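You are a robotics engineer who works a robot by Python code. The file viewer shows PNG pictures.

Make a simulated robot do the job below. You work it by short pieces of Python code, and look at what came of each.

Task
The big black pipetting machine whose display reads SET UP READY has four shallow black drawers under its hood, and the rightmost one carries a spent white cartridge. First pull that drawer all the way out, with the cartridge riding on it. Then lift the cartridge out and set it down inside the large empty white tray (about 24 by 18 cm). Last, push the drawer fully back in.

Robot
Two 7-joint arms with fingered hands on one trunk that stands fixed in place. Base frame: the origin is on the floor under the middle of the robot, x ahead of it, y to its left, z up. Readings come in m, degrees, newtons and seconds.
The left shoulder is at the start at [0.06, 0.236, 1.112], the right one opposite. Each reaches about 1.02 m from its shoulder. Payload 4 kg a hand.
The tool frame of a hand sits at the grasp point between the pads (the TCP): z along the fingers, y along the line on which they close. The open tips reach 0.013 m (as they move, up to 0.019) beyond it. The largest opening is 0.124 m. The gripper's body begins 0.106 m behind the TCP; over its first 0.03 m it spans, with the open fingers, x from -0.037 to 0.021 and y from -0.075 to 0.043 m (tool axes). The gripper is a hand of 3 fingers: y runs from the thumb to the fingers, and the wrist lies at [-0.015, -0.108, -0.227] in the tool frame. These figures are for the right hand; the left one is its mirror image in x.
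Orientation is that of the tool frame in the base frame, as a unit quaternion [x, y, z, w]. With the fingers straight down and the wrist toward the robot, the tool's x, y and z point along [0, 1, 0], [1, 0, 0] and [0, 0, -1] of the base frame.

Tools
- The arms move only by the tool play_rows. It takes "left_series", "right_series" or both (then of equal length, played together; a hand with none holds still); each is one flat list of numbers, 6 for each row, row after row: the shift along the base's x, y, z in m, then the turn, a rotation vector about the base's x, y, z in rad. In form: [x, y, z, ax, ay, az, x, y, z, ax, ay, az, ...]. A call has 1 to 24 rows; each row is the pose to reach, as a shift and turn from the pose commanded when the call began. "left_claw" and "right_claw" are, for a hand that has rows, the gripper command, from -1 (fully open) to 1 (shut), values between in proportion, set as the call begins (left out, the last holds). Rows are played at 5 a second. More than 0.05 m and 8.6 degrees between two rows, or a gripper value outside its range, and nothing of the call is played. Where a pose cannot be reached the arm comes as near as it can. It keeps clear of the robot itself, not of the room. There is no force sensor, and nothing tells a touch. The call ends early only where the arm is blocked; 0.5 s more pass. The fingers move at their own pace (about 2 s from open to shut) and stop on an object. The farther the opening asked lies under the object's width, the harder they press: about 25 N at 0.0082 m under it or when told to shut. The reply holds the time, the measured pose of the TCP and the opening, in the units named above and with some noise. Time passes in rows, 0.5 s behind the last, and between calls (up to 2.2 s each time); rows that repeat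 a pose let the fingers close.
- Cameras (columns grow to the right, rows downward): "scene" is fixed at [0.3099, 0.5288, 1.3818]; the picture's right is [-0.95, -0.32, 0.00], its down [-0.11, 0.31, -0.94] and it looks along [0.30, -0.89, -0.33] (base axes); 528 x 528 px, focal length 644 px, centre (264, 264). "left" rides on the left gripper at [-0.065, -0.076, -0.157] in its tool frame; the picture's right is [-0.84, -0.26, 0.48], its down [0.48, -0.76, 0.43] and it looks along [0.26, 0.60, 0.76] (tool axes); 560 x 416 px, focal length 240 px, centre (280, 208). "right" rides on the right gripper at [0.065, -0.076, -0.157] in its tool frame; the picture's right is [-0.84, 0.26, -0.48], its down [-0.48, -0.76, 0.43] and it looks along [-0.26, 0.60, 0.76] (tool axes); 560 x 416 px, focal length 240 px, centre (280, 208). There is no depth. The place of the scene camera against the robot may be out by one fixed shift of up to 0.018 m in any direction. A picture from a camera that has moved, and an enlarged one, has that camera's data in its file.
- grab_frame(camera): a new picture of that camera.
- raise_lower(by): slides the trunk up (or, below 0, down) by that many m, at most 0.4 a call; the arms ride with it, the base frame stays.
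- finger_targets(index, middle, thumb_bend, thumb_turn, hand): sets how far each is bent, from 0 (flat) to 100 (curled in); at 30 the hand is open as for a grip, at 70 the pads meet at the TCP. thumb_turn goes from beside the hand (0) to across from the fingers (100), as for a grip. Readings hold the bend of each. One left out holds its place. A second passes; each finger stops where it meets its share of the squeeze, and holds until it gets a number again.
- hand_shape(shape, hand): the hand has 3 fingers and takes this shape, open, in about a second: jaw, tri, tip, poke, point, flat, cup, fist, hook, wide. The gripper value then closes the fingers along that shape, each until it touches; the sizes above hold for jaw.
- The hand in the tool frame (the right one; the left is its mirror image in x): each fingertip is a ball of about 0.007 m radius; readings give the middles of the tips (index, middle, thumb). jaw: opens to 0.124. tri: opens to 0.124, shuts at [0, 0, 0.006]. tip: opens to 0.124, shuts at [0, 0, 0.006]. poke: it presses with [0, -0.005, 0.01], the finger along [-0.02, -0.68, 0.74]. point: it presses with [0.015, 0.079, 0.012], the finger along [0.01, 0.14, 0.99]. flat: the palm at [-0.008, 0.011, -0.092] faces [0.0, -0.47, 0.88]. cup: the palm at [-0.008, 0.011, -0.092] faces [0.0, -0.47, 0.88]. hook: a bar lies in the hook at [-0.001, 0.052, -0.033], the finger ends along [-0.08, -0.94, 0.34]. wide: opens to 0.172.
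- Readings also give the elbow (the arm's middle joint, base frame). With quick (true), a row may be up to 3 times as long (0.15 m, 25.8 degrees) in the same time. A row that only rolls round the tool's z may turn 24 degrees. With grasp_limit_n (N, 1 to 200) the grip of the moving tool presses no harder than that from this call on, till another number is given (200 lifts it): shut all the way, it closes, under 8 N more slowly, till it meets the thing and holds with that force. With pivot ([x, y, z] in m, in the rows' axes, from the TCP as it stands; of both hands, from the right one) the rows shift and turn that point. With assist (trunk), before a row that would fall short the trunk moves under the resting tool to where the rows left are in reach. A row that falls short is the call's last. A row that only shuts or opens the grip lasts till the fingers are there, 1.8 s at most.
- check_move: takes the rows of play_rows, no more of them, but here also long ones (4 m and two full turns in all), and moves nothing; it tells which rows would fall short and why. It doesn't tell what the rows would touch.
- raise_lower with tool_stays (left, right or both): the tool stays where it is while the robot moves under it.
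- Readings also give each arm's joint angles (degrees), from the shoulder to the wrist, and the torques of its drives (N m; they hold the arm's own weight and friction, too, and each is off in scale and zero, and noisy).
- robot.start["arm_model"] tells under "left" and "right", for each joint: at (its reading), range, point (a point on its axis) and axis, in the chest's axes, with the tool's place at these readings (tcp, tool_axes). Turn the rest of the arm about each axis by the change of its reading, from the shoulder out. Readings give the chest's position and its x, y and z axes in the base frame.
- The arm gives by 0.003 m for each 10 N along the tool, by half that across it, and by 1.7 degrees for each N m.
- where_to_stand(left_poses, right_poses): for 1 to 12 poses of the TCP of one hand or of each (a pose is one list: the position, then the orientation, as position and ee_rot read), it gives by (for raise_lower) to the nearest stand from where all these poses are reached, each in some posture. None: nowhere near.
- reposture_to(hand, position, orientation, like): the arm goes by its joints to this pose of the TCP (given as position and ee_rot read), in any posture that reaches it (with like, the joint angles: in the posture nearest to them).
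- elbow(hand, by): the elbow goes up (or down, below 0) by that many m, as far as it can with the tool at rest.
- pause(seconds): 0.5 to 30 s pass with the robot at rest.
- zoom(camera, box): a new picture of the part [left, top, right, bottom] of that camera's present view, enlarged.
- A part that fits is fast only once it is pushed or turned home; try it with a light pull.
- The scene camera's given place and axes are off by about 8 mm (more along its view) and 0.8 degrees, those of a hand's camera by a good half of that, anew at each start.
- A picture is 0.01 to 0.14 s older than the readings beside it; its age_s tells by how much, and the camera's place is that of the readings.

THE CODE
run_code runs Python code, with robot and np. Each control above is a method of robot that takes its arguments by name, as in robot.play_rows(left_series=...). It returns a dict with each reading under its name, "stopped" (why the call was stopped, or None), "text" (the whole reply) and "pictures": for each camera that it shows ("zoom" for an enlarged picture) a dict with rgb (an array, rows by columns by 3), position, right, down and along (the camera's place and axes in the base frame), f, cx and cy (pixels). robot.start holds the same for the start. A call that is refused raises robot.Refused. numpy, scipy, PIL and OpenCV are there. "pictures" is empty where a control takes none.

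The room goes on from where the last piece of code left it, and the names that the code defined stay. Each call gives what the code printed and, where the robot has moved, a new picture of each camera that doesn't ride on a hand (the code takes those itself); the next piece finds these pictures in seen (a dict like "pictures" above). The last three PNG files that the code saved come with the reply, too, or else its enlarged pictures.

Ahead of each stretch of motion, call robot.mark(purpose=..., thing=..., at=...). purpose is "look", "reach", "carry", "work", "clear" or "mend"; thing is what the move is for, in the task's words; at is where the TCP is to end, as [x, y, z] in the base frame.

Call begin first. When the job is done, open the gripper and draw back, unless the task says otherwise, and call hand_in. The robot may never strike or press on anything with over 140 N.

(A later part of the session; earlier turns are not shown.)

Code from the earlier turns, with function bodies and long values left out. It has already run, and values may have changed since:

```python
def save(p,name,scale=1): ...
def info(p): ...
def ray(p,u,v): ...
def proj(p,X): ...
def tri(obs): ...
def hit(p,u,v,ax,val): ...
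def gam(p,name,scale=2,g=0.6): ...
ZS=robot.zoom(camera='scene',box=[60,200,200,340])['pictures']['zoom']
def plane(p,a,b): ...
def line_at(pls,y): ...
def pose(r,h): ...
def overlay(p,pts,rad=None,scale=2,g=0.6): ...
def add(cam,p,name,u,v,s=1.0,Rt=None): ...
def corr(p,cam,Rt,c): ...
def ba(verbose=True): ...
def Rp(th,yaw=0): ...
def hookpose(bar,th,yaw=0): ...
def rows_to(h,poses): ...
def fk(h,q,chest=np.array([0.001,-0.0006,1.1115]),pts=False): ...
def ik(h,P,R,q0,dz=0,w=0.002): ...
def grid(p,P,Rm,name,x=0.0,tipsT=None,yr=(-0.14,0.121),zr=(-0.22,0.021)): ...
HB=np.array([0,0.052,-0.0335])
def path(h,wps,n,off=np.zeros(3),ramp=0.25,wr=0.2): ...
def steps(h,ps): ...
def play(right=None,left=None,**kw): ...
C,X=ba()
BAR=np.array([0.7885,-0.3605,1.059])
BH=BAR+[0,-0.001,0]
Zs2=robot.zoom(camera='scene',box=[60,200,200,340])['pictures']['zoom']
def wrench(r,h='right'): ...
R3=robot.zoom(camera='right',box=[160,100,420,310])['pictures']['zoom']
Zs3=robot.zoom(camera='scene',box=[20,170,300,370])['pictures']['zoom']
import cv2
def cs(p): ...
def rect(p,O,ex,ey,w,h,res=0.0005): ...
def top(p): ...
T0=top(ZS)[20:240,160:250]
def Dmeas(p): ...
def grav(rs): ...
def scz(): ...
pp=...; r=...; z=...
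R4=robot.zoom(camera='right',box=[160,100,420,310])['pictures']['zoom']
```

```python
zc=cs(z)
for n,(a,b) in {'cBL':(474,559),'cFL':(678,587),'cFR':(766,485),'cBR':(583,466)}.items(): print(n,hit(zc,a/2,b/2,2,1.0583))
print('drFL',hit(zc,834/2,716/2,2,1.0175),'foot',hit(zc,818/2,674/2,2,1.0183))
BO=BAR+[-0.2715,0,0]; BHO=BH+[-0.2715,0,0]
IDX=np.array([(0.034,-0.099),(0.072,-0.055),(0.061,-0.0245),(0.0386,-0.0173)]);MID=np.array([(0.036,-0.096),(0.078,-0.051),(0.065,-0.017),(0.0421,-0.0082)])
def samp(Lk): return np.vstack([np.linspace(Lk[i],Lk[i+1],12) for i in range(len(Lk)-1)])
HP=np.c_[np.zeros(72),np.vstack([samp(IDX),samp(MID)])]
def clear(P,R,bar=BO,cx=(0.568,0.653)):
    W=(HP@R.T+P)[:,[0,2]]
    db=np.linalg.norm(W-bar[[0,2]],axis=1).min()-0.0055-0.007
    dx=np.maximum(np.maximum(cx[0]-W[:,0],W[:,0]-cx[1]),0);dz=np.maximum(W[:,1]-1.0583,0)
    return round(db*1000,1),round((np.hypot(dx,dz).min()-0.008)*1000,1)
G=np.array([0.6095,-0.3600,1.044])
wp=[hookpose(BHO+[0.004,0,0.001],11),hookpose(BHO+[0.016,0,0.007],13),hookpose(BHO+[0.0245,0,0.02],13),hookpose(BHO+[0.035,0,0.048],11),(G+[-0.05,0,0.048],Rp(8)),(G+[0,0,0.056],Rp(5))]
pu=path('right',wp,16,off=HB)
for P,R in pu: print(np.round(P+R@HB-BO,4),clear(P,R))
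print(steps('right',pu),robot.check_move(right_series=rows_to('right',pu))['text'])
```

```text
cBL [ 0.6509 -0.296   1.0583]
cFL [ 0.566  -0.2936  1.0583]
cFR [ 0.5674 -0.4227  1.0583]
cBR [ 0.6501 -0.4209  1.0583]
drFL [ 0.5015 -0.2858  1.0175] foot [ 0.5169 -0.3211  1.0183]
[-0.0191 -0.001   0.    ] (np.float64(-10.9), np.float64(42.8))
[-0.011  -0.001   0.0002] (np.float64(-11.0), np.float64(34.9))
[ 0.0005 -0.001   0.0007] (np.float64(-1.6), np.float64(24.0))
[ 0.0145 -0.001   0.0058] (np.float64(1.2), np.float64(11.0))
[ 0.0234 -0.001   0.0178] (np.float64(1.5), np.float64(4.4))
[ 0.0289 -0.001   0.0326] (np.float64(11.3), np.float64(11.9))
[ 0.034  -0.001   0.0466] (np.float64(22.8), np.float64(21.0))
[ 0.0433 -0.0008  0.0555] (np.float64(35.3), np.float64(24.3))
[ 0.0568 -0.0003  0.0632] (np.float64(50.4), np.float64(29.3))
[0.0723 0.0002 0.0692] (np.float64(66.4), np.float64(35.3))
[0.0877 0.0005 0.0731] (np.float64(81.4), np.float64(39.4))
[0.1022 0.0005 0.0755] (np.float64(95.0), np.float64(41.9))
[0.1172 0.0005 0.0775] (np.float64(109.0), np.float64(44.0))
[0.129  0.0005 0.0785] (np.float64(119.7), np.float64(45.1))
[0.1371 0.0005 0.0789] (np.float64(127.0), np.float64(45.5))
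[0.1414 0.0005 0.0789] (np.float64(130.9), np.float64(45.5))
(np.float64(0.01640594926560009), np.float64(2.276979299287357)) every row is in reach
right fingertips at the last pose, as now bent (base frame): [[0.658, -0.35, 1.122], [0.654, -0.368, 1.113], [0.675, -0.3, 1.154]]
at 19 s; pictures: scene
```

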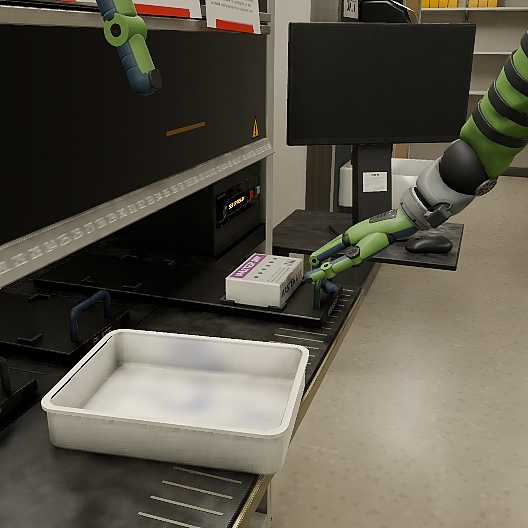

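```python
G=np.array([0.6080,-0.3600,1.044])
wp=[hookpose(BHO+[0.003,0,0.0],14),hookpose(BHO+[0.015,0,0.004],18),hookpose(BHO+[0.0225,0,0.018],19),hookpose(BHO+[0.033,0,0.046],16),(G+[-0.05,0,0.048],Rp(10)),(G+[0,0,0.056],Rp(5))]
pu=path('right',wp,16,off=HB,ramp=0.3)
for P,R in pu: print(np.round(P+R@HB-BO,4),clear(P,R,cx=(0.5665,0.651)))
chk=robot.check_move(right_series=rows_to('right',pu))['text'];print(steps('right',pu),chk)
if chk.startswith('every'):
    robot.mark(purpose='reach',thing='spent white cartridge',at=[float(v) for v in G])
    r=play(right=pu)
    z=scz();print(Dmeas(z))
    if not r['stopped'] and r['right_position'][2]>1.09:
        r=robot.hand_shape(shape='jaw',hand='right');print(r['text'])
    z=scz();print(Dmeas(z));gam(z,'b.png')
    R5=robot.grab_frame(camera='right')['pictures']['right'];RT5=pose(r,'right')[1];gam(R5,'a.png')
```

```text
[-0.0191 -0.001   0.    ] (np.float64(-11.0), np.float64(41.4))
[-0.0115 -0.001   0.    ] (np.float64(-11.2), np.float64(34.1))
[-0.001 -0.001  0.   ] (np.float64(-1.9), np.float64(24.1))
[ 0.012  -0.001   0.0023] (np.float64(3.8), np.float64(11.6))
[ 0.0208 -0.001   0.014 ] (np.float64(2.1), np.float64(3.5))
[ 0.0266 -0.001   0.0299] (np.float64(9.0), np.float64(10.1))
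[ 0.0321 -0.001   0.0447] (np.float64(22.0), np.float64(18.6))
[ 0.0419 -0.0008  0.0551] (np.float64(35.3), np.float64(22.8))
[ 0.0559 -0.0003  0.0644] (np.float64(51.6), np.float64(30.2))
[0.0719 0.0003 0.0715] (np.float64(68.3), np.float64(37.4))
[0.0876 0.0005 0.0752] (np.float64(83.0), np.float64(41.3))
[0.103  0.0005 0.077 ] (np.float64(96.7), np.float64(43.2))
[0.117  0.0005 0.0781] (np.float64(109.2), np.float64(44.5))
[0.1279 0.0005 0.0787] (np.float64(118.9), np.float64(45.2))
[0.1356 0.0005 0.0789] (np.float64(125.7), np.float64(45.5))
[0.1399 0.0005 0.0789] (np.float64(129.5), np.float64(45.5))
(np.float64(0.017103716337934855), np.float64(4.10818168951665)) every row is in reach
right fingertips at the last pose, as now bent (base frame): [[0.657, -0.35, 1.122], [0.652, -0.368, 1.113], [0.674, -0.3, 1.154]]
right err mm [-0.7  2.3 -0.3] deg [0.31 0.14 0.26]
stopped None t 23.1
position [0.6073, -0.3577, 1.0997]
finger_gap 0.04
bend [57.0, 51.0, 100.0, 14.0]
fingertips [[0.0066, 0.0381, -0.0186], [-0.0107, 0.0419, -0.0092], [0.0587, 0.0708, -0.0483]]
joint angles [-60.7, 35.1, -92.0, 113.7, 69.6, 33.4, -74.0]
joint torques [-4.73, -6.14, -3.41, -7.99, 0.52, -0.13, 0.15]
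chest [0.0017, 0.0011, 1.1117]
(0.272, 0.0015, 0.86)
t: 24.0
left_position: [0.5592, 0.2007, 1.3703]
left_ee_rot: [0.707, 0.707, 0.0, -0.001]
left_finger_gap: 0.1233
left_shape: jaw
left_bend: [30.0, 30.0, 30.0, 98.0]
left_fingertips: [[-0.0081, 0.0687, 0.0059], [0.0088, 0.0691, 0.005], [-0.0003, -0.0689, 0.0021]]
left_joint angles: [-28.5, 3.2, -3.5, 84.3, -33.1, 66.7, 24.6]
left_joint torques: [-3.8, -8.36, 4.1, -8.32, -0.2, -0.76, 0.0]
left_elbow: [0.1146, 0.3445, 1.4921]
right_position: [0.607, -0.3578, 1.0997]
right_ee_rot: [0.706, 0.707, 0.031, 0.029]
right_finger_gap: 0.1176
right_shape: jaw
right_bend: [31.0, 31.0, 33.0, 95.0]
right_fingertips: [[0.0082, 0.0677, 0.0055], [-0.0085, 0.0678, 0.0053], [0.0075, -0.062, 0.0053]]
right_joint angles: [-60.8, 35.0, -92.0, 113.8, 69.7, 33.3, -74.2]
right_joint torques: [-5.05, -6.35, -3.75, -8.05, 0.47, -0.13, 0.13]
right_elbow: [0.2049, -0.1786, 1.4791]
trunk travel left (down, up): [-0.475, 0.115]
chest position: [0.0016, 0.001, 1.1117]
chest axes: [[1.0, 0.0, -0.0015], [0.0, 1.0, -0.0001], [0.0015, 0.0001, 1.0]]
(0.272, 0.0015, 0.86)
at 26 s; pictures: scene, b.png, a.png
```

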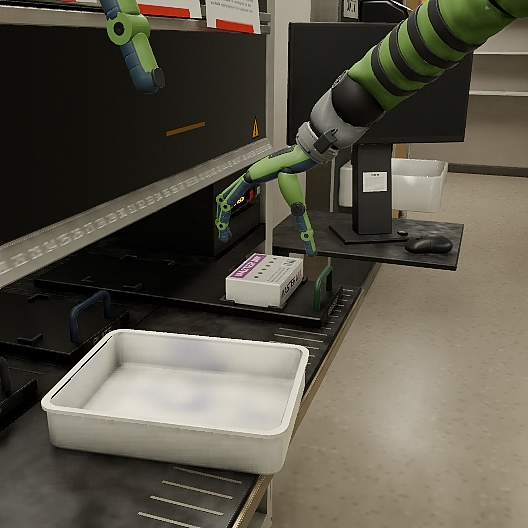

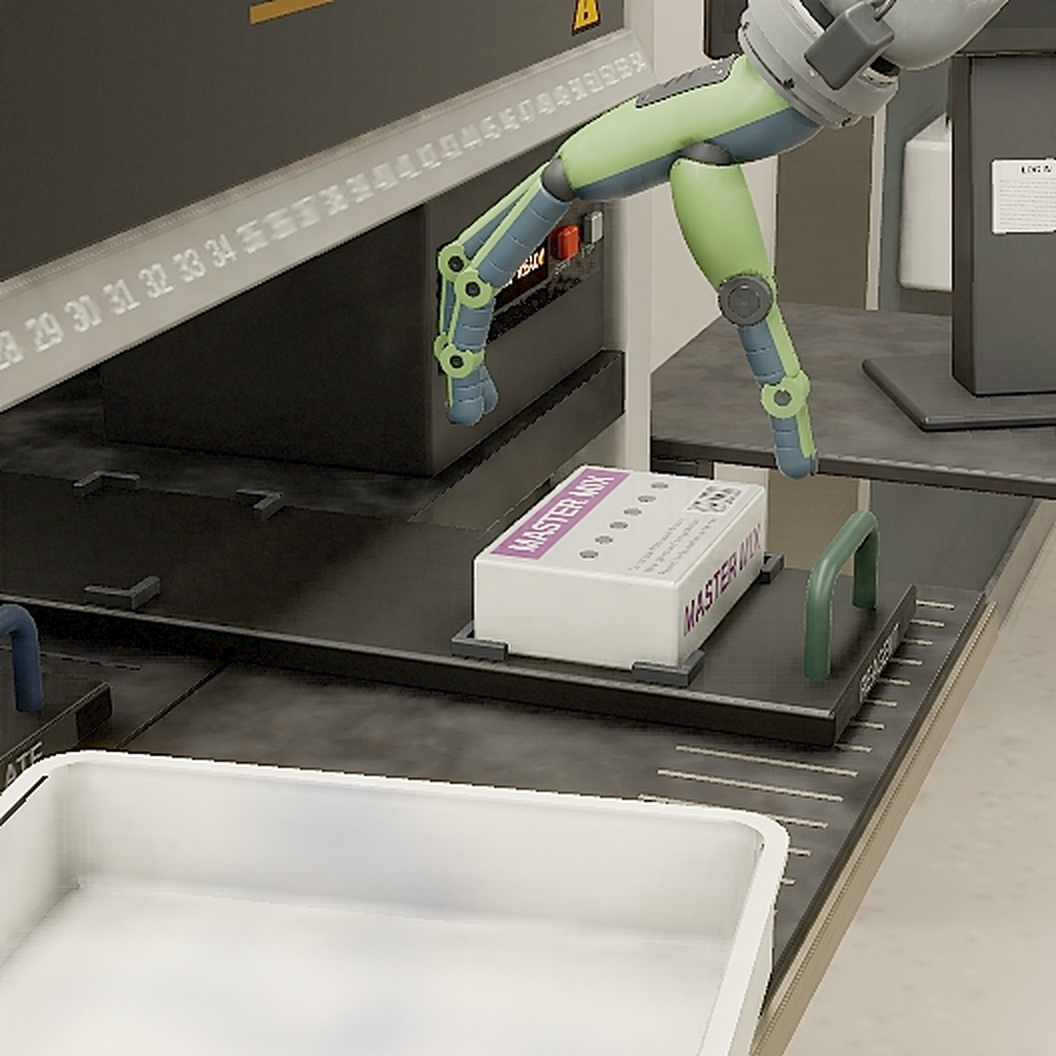

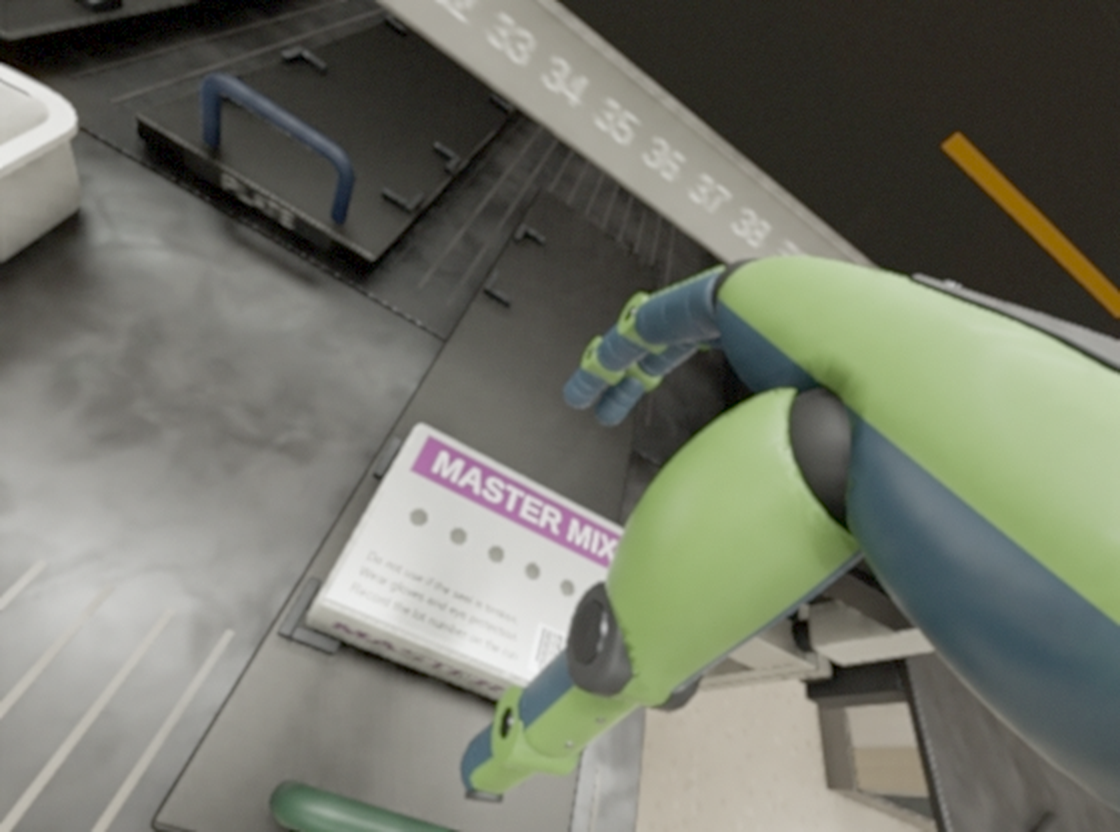

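```python
c5=corr(R5,'right',RT5,C)
print('cBL',hit(c5,419/2,422/2,2,1.0583),tri([(c5,419/2,422/2),(zc,474/2,559/2)]))
print('cFL',hit(c5,319/2,594/2,2,1.0583),tri([(c5,319/2,594/2),(zc,678/2,587/2)]))
print('dots',[hit(c5,a/2,b/2,2,1.0583) for a,b in [(418,516),(458,536),(496,553),(532,571),(567,588)]])
print('dots',[hit(zc,a/2,b/2,2,1.0583) for a,b in [(589,554),(603,540),(618,525),(633,512),(647,498),(660,485)]])
Lz=robot.zoom(camera='left',box=[380,150,560,350])['pictures']['zoom'];LT5=pose(r,'left')[1];gam(Lz,'a.png',g=1.6)
Sz=robot.zoom(camera='scene',box=[30,260,320,500])['pictures']['zoom'];gam(Sz,'b.png',g=1.4)
```

```text
cBL [ 0.6511 -0.2956  1.0583] (array([ 0.6508, -0.2956,  1.0585]), array([0.0001, 0.0001]))
cFL [ 0.5706 -0.295   1.0583] (array([ 0.5686, -0.2954,  1.0579]), array([0.002, 0.002]))
dots [array([ 0.6107, -0.3134,  1.0583]), array([ 0.6103, -0.3316,  1.0583]), array([ 0.6107, -0.3493,  1.0583]), array([ 0.6103, -0.3672,  1.0583]), array([ 0.6101, -0.3852,  1.0583])]
dots [array([ 0.6102, -0.3165,  1.0583]), array([ 0.6104, -0.3337,  1.0583]), array([ 0.6105, -0.3528,  1.0583]), array([ 0.6099, -0.3702,  1.0583]), array([ 0.6101, -0.3892,  1.0583]), array([ 0.6102, -0.4074,  1.0583])]
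at 29 s; pictures: a.png, b.png
```

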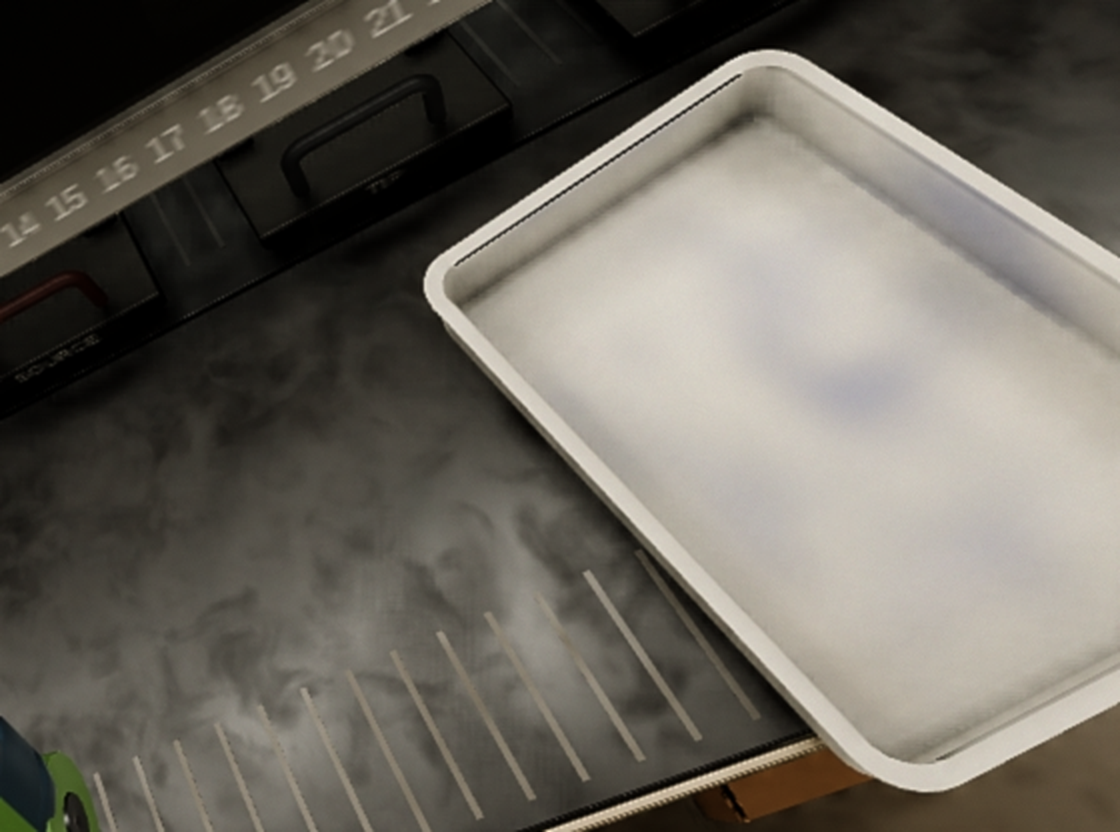

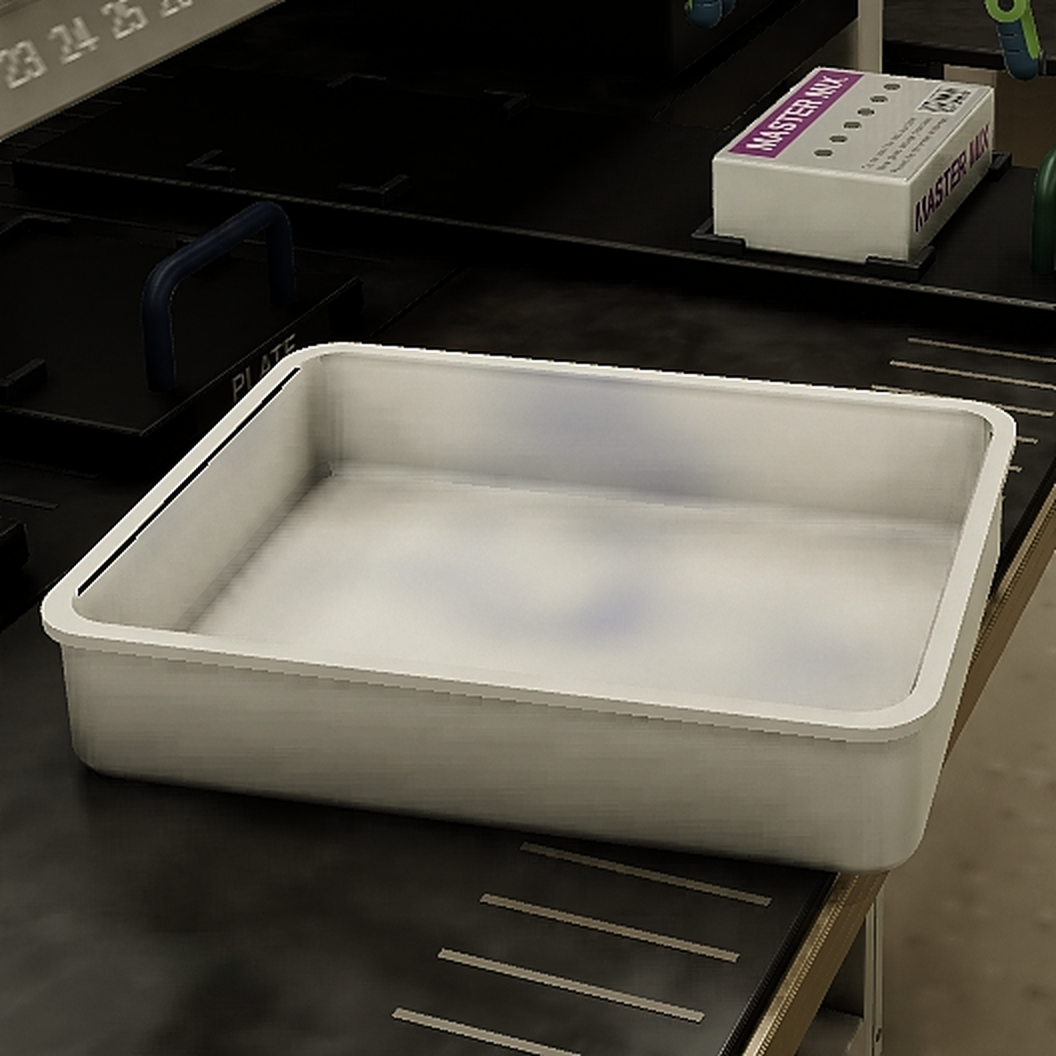

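```python
cL=corr(Lz,'left',LT5,C);cS=cs(Sz)
print('slit ends',tri([(cL,741/2,75/2),(cS,299/2,369/2)]),tri([(cL,456/2,265/2),(cS,79/2,594/2)]))
print('floor corner',tri([(cL,757/2,117/2),(cS,330/2,474/2)]))
print('stain',tri([(cL,855/2,393/2),(cS,615/2,615/2)]))
print('line end',tri([(cL,757/2,717/2),(cS,769/2,903/2)]),tri([(cL,698/2,739/2),(cS,737/2,959/2)]),tri([(cL,587/2,573/2),(cS,483/2,898/2)]))
for nm,p,pts in (('S',cS,[(360,343),(960,400),(1015,425),(940,705),(860,728),(80,633),(45,600),(295,355)]),('L',cL,[(800,57),(1119,257),(1119,705),(960,780),(860,770),(428,302),(435,260),(735,60)])):
    print(nm,[hit(p,a/2,b/2,2,1.051)[:2].tolist() for a,b in pts])
G=np.array([0.6090,-0.3610,1.044])
pg=path('right',[(G,Rp(5))],5,ramp=0.35)
robot.mark(purpose='reach',thing='spent white cartridge',at=[float(v) for v in G])
r=play(right=pg,right_claw=-0.8)
z=scz();print(Dmeas(z));gam(z,'b.png')
R6=robot.grab_frame(camera='right')['pictures']['right'];gam(R6,'a.png')
```

```text
slit ends (array([ 0.7164, -0.0867,  1.0472]), array([0.0003, 0.0003])) (array([0.6968, 0.0593, 1.0467]), array([0.0001, 0.0001]))
floor corner (array([ 0.7147, -0.0981,  1.0021]), array([0.0002, 0.0002]))
stain (array([ 0.5843, -0.0457,  1.0024]), array([0.0017, 0.0017]))
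line end (array([0.4924, 0.0597, 0.9959]), array([0.001, 0.001])) (array([0.4921, 0.0827, 0.9961]), array([0.001, 0.001])) (array([0.5621, 0.0829, 0.9967]), array([0.0003, 0.0003]))
S [[0.7029, -0.1046], [0.4971, -0.1308], [0.4755, -0.1195], [0.4525, 0.0383], [0.4684, 0.0546], [0.6795, 0.0819], [0.6989, 0.0709], [0.7186, -0.0889]]
L [[0.7095, -0.1063], [0.5837, -0.1238], [0.4641, -0.022], [0.4587, 0.0283], [0.4692, 0.0508], [0.6845, 0.0797], [0.7019, 0.0662], [0.7227, -0.0879]]
right err mm [-0.5  2.9  0.8] deg [0.16 0.14 0.09]
stopped None t 31.0
position [0.6085, -0.3581, 1.0448]
finger_gap 0.1123
bend [34.0, 34.0, 33.0, 98.0]
fingertips [[0.0074, 0.0622, 0.0049], [-0.0092, 0.0637, 0.0046], [0.0004, -0.0639, 0.0032]]
joint angles [-52.8, 32.8, -81.4, 117.2, 80.0, 26.6, -86.6]
joint torques [-5.17, -8.22, -2.56, -7.19, 0.52, -0.09, 0.09]
chest [0.0017, 0.0006, 1.1111]
(0.272, 0.0015, 0.86)
at 31 s; pictures: scene, b.png, a.png
```

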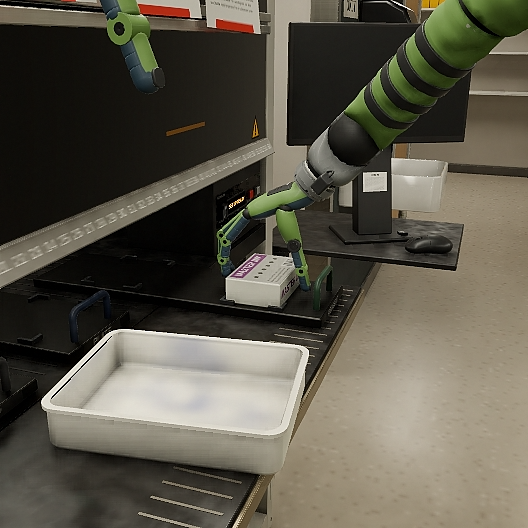

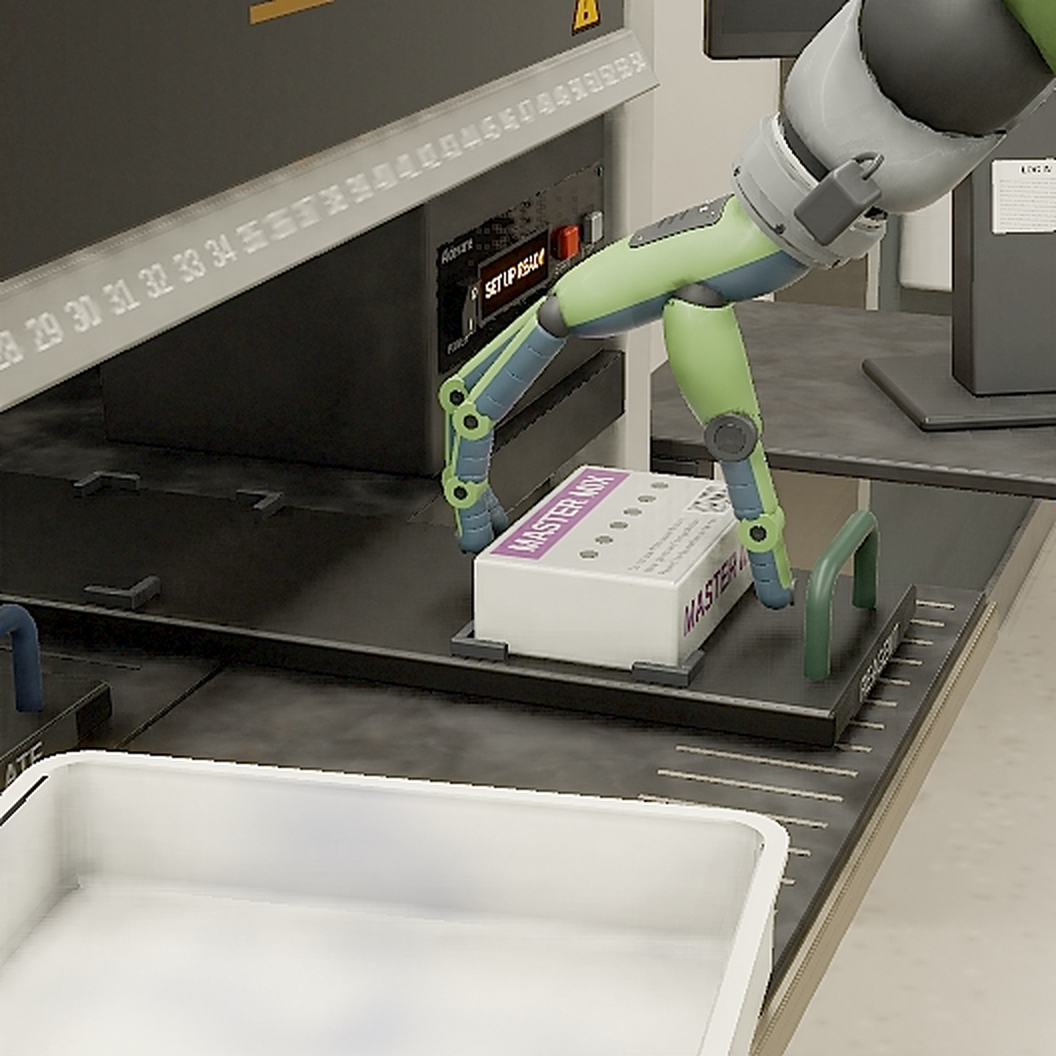

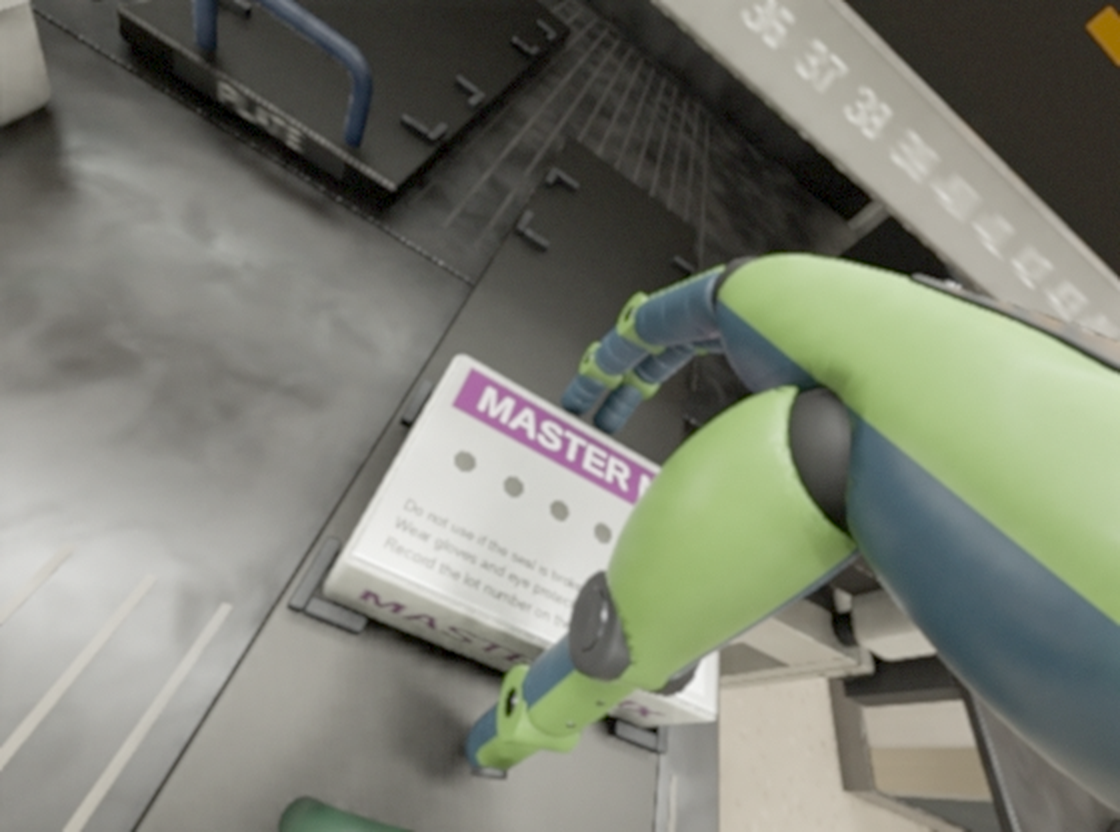

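```python
G=np.array([0.6090,-0.3610,1.041])
r=play(right=[(G,Rp(5))]*4,right_claw=1.0,grasp_limit_n=20)
z=scz();print(Dmeas(z));gam(z,'b.png')
R7=robot.grab_frame(camera='right')['pictures']['right'];gam(R7,'a.png');RT7=pose(r,'right')[1];r7=r
```

```text
right err mm [1.3 0.9 2.9] deg [0.16 0.14 0.09]
stopped None t 32.3
position [0.6103, -0.3601, 1.0439]
finger_gap 0.0912
bend [41.0, 41.0, 42.0, 99.0]
fingertips [[0.0082, 0.0516, 0.0052], [-0.0088, 0.0519, 0.0049], [0.0002, -0.0617, 0.0012]]
joint angles [-52.4, 32.6, -80.9, 117.4, 80.6, 26.4, -87.5]
joint torques [-5.33, -8.06, -1.78, -7.22, 0.65, 0.03, 0.15]
chest [0.0014, 0.0006, 1.1112]
(0.2685, 0.0015, 0.87)
at 32 s; pictures: scene, b.png, a.png
```

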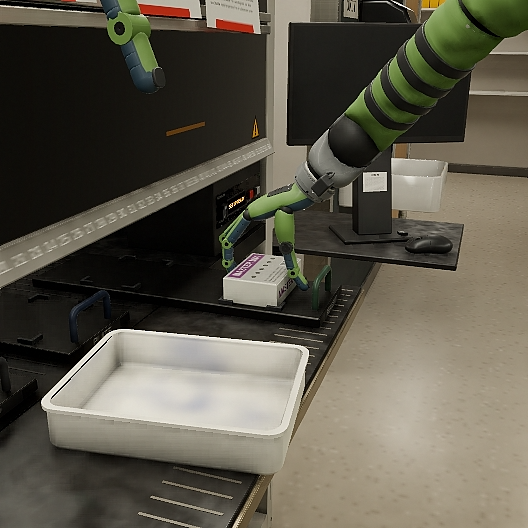

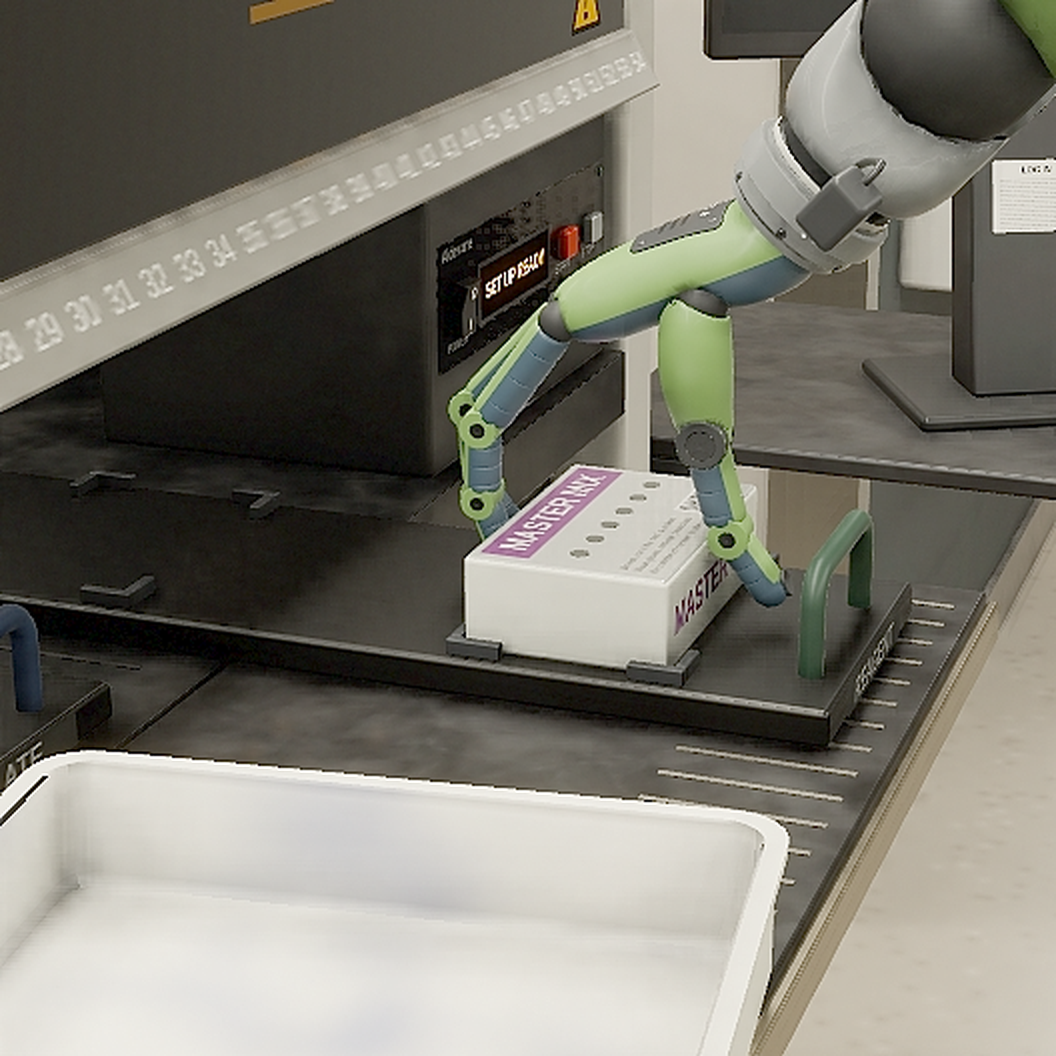

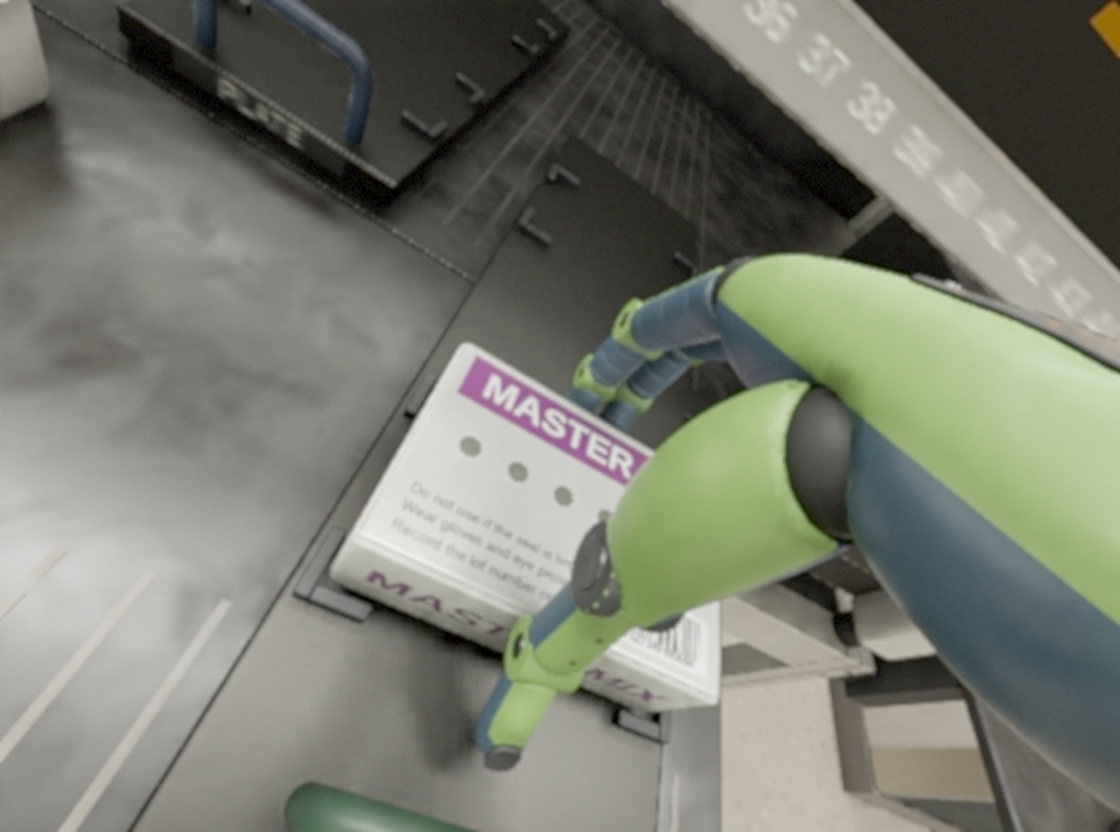

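```python
Zg=cs(robot.zoom(camera='scene',box=[215,220,315,320])['pictures']['zoom']);gam(Zg,'a.png',g=0.9)
Rg=robot.zoom(camera='right',box=[200,270,360,400])['pictures']['zoom'];gam(Rg,'b.png',g=1.0)
rr=robot.grab_frame(camera='right');print(rr['text'][:1500])
```

```text
taken
at 32 s; pictures: a.png, b.png
```

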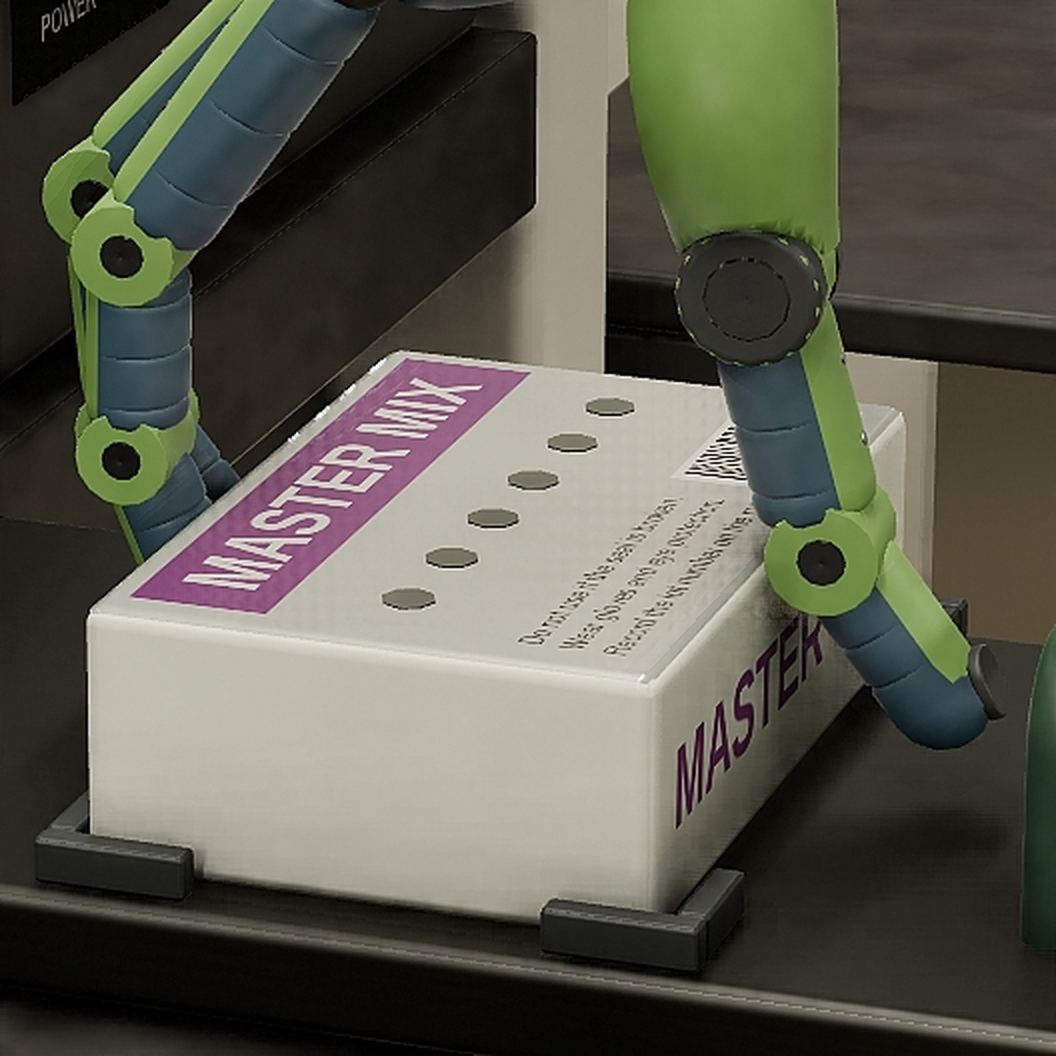

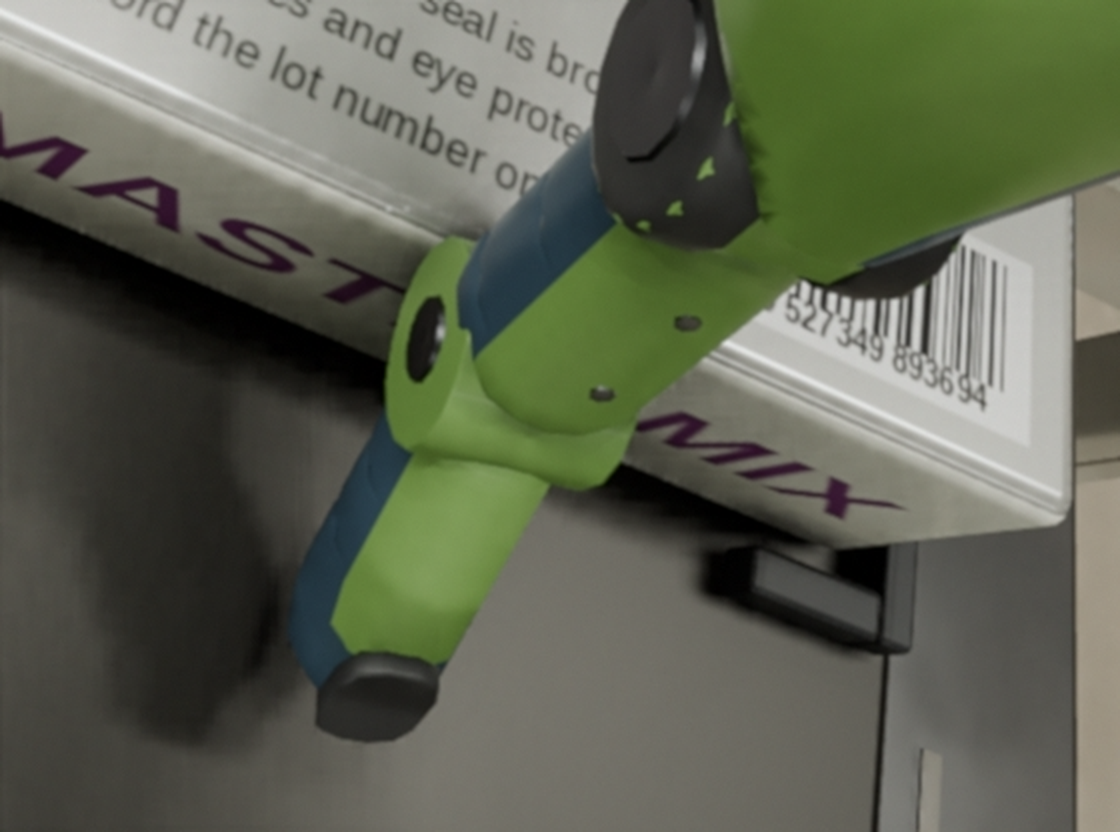

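```python
P7,R7m=pose(r7,'right')
for n,(a,b),yy in [('IP',(820,563),-0.351),('MCP',(746,298),-0.348),('tip',(935,698),-0.36),('idxDIP',(121,460),-0.345),('idxPIP',(121,257),-0.343)]:
    W=hit(Zg,a/2,b/2,1,yy);print(n,W,np.round(R7m.T@(W-P7),4))
print('thumb tip reading',P7+R7m@np.array(r7['right_fingertips'][2]),'index',P7+R7m@np.array(r7['right_fingertips'][0]))
print('cFL',hit(Zg,650/2,686/2,1,-0.296),'cBL',hit(Zg,88/2,612/2,1,-0.296),'bottom',hit(Zg,400/2,903/2,1,-0.296))
print('IP tri',tri([(Zg,820/2,563/2),(corr(Rg,'right',RT7,C),428/2,339/2)]))
```

```text
IP [ 0.5637 -0.351   1.0578] [ 0.0092 -0.0452 -0.0178]
MCP [ 0.5745 -0.348   1.0975] [ 0.0123 -0.0311 -0.0564]
tip [ 0.5485 -0.36    1.0358] [ 0.0002 -0.0623  0.0028]
idxDIP [ 0.6694 -0.345   1.0632] [ 0.0151  0.0605 -0.0142]
idxPIP [ 0.6681 -0.343   1.0952] [ 0.0172  0.062  -0.0462]
thumb tip reading [ 0.54892358 -0.35997631  1.03747428] index [ 0.66214244 -0.35181832  1.04311579]
cFL [ 0.5716 -0.296   1.0577] cBL [ 0.6546 -0.296   1.0582] bottom [ 0.608  -0.296   1.0205]
IP tri (array([ 0.5628, -0.3472,  1.0593]), array([0.0002, 0.0002]))
at 32 s; pictures: none, as the robot has not moved
```

```python
G2=np.array([0.6065,-0.3610,1.0358])
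robot.mark(purpose='mend',thing='spent white cartridge, deeper grip',at=[float(v) for v in G2])
r=play(right=[(G,Rp(5)),(G,Rp(5)),((G+G2)/2,Rp(5)),(G2,Rp(5))],right_claw=-0.66)
Zg2=cs(robot.zoom(camera='scene',box=[215,220,315,320])['pictures']['zoom']);gam(Zg2,'a.png',g=0.9)
P,R=pose(r,'right');print([np.round(P+R@np.array(t),4) for t in r['right_fingertips']]);print(Dmeas(scz()))
```

```text
right err mm [ 1.   2.3 -0.4] deg [0.24 0.06 0.09]
stopped None t 34.3
position [0.6075, -0.3587, 1.0354]
finger_gap 0.1027
bend [37.0, 37.0, 37.0, 98.0]
fingertips [[0.0083, 0.0592, 0.0052], [-0.0089, 0.0583, 0.005], [0.0003, -0.0599, 0.0044]]
joint angles [-51.7, 32.1, -79.7, 118.2, 82.3, 25.4, -89.5]
joint torques [-5.04, -8.42, -2.51, -6.97, 0.52, -0.04, 0.09]
chest [0.0016, 0.0007, 1.1111]
[array([ 0.6669, -0.3503,  1.0354]), array([ 0.666 , -0.3675,  1.0354]), array([ 0.5482, -0.3585,  1.0259])]
(0.268, 0.0015, 0.87)
at 34 s; pictures: scene, a.png
```

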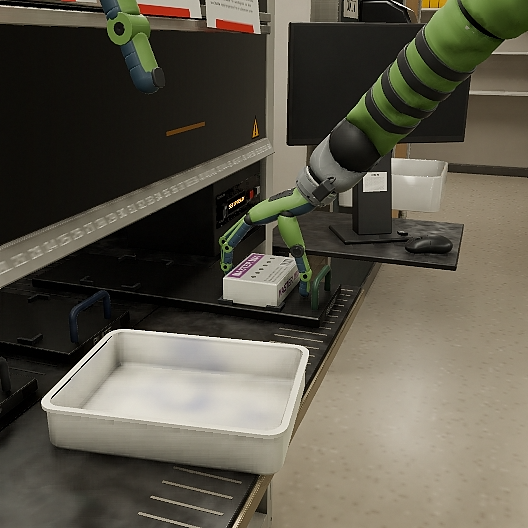

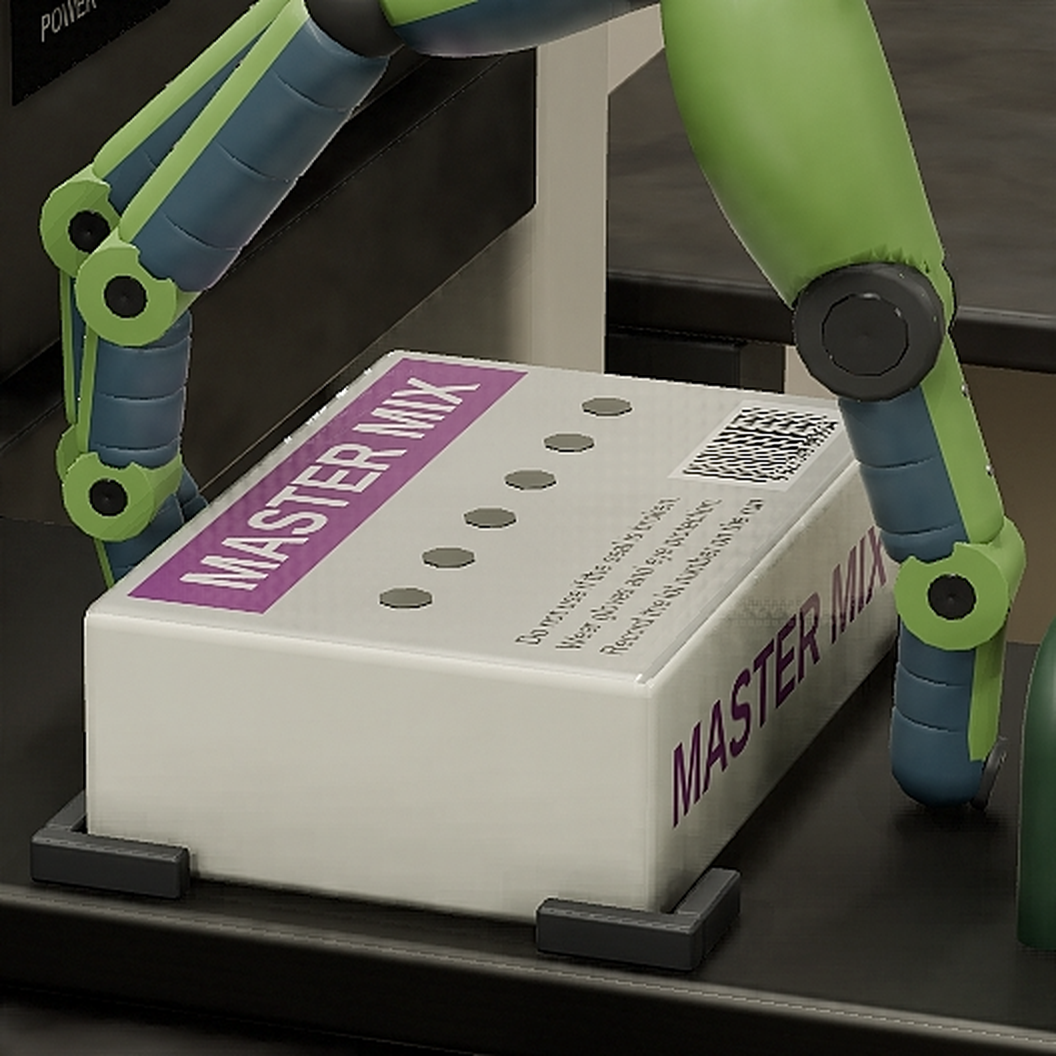

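```python
G2=np.array([0.6065,-0.3610,1.0365])
r=play(right=[(G2,Rp(5))]*3,right_claw=1.0,grasp_limit_n=14)
Zg3=cs(robot.zoom(camera='scene',box=[215,220,315,320])['pictures']['zoom']);gam(Zg3,'a.png',g=0.9)
P,R=pose(r,'right');print([np.round(P+R@np.array(t),4) for t in r['right_fingertips']]);print(Dmeas(scz()))
R8=robot.grab_frame(camera='right')['pictures']['right'];gam(R8,'b.png');r8=r
```

```text
right err mm [-0.5  0.7  0. ] deg [0.24 0.05 0.17]
stopped None t 36.5
position [0.606, -0.3603, 1.0365]
finger_gap 0.0965
bend [38.0, 38.0, 41.0, 99.0]
fingertips [[0.0084, 0.0567, 0.005], [-0.0089, 0.0569, 0.005], [-0.0005, -0.0531, 0.0051]]
joint angles [-51.9, 31.8, -79.9, 118.3, 82.2, 25.4, -89.7]
joint torques [-4.75, -7.77, -2.34, -6.8, 0.53, 0.01, 0.1]
chest [0.0013, 0.0007, 1.1112]
[array([ 0.6629, -0.3517,  1.0364]), array([ 0.6631, -0.369 ,  1.0364]), array([ 0.5535, -0.3609,  1.0268])]
(0.2665, 0.0015, 0.87)
at 37 s; pictures: scene, a.png, b.png
```

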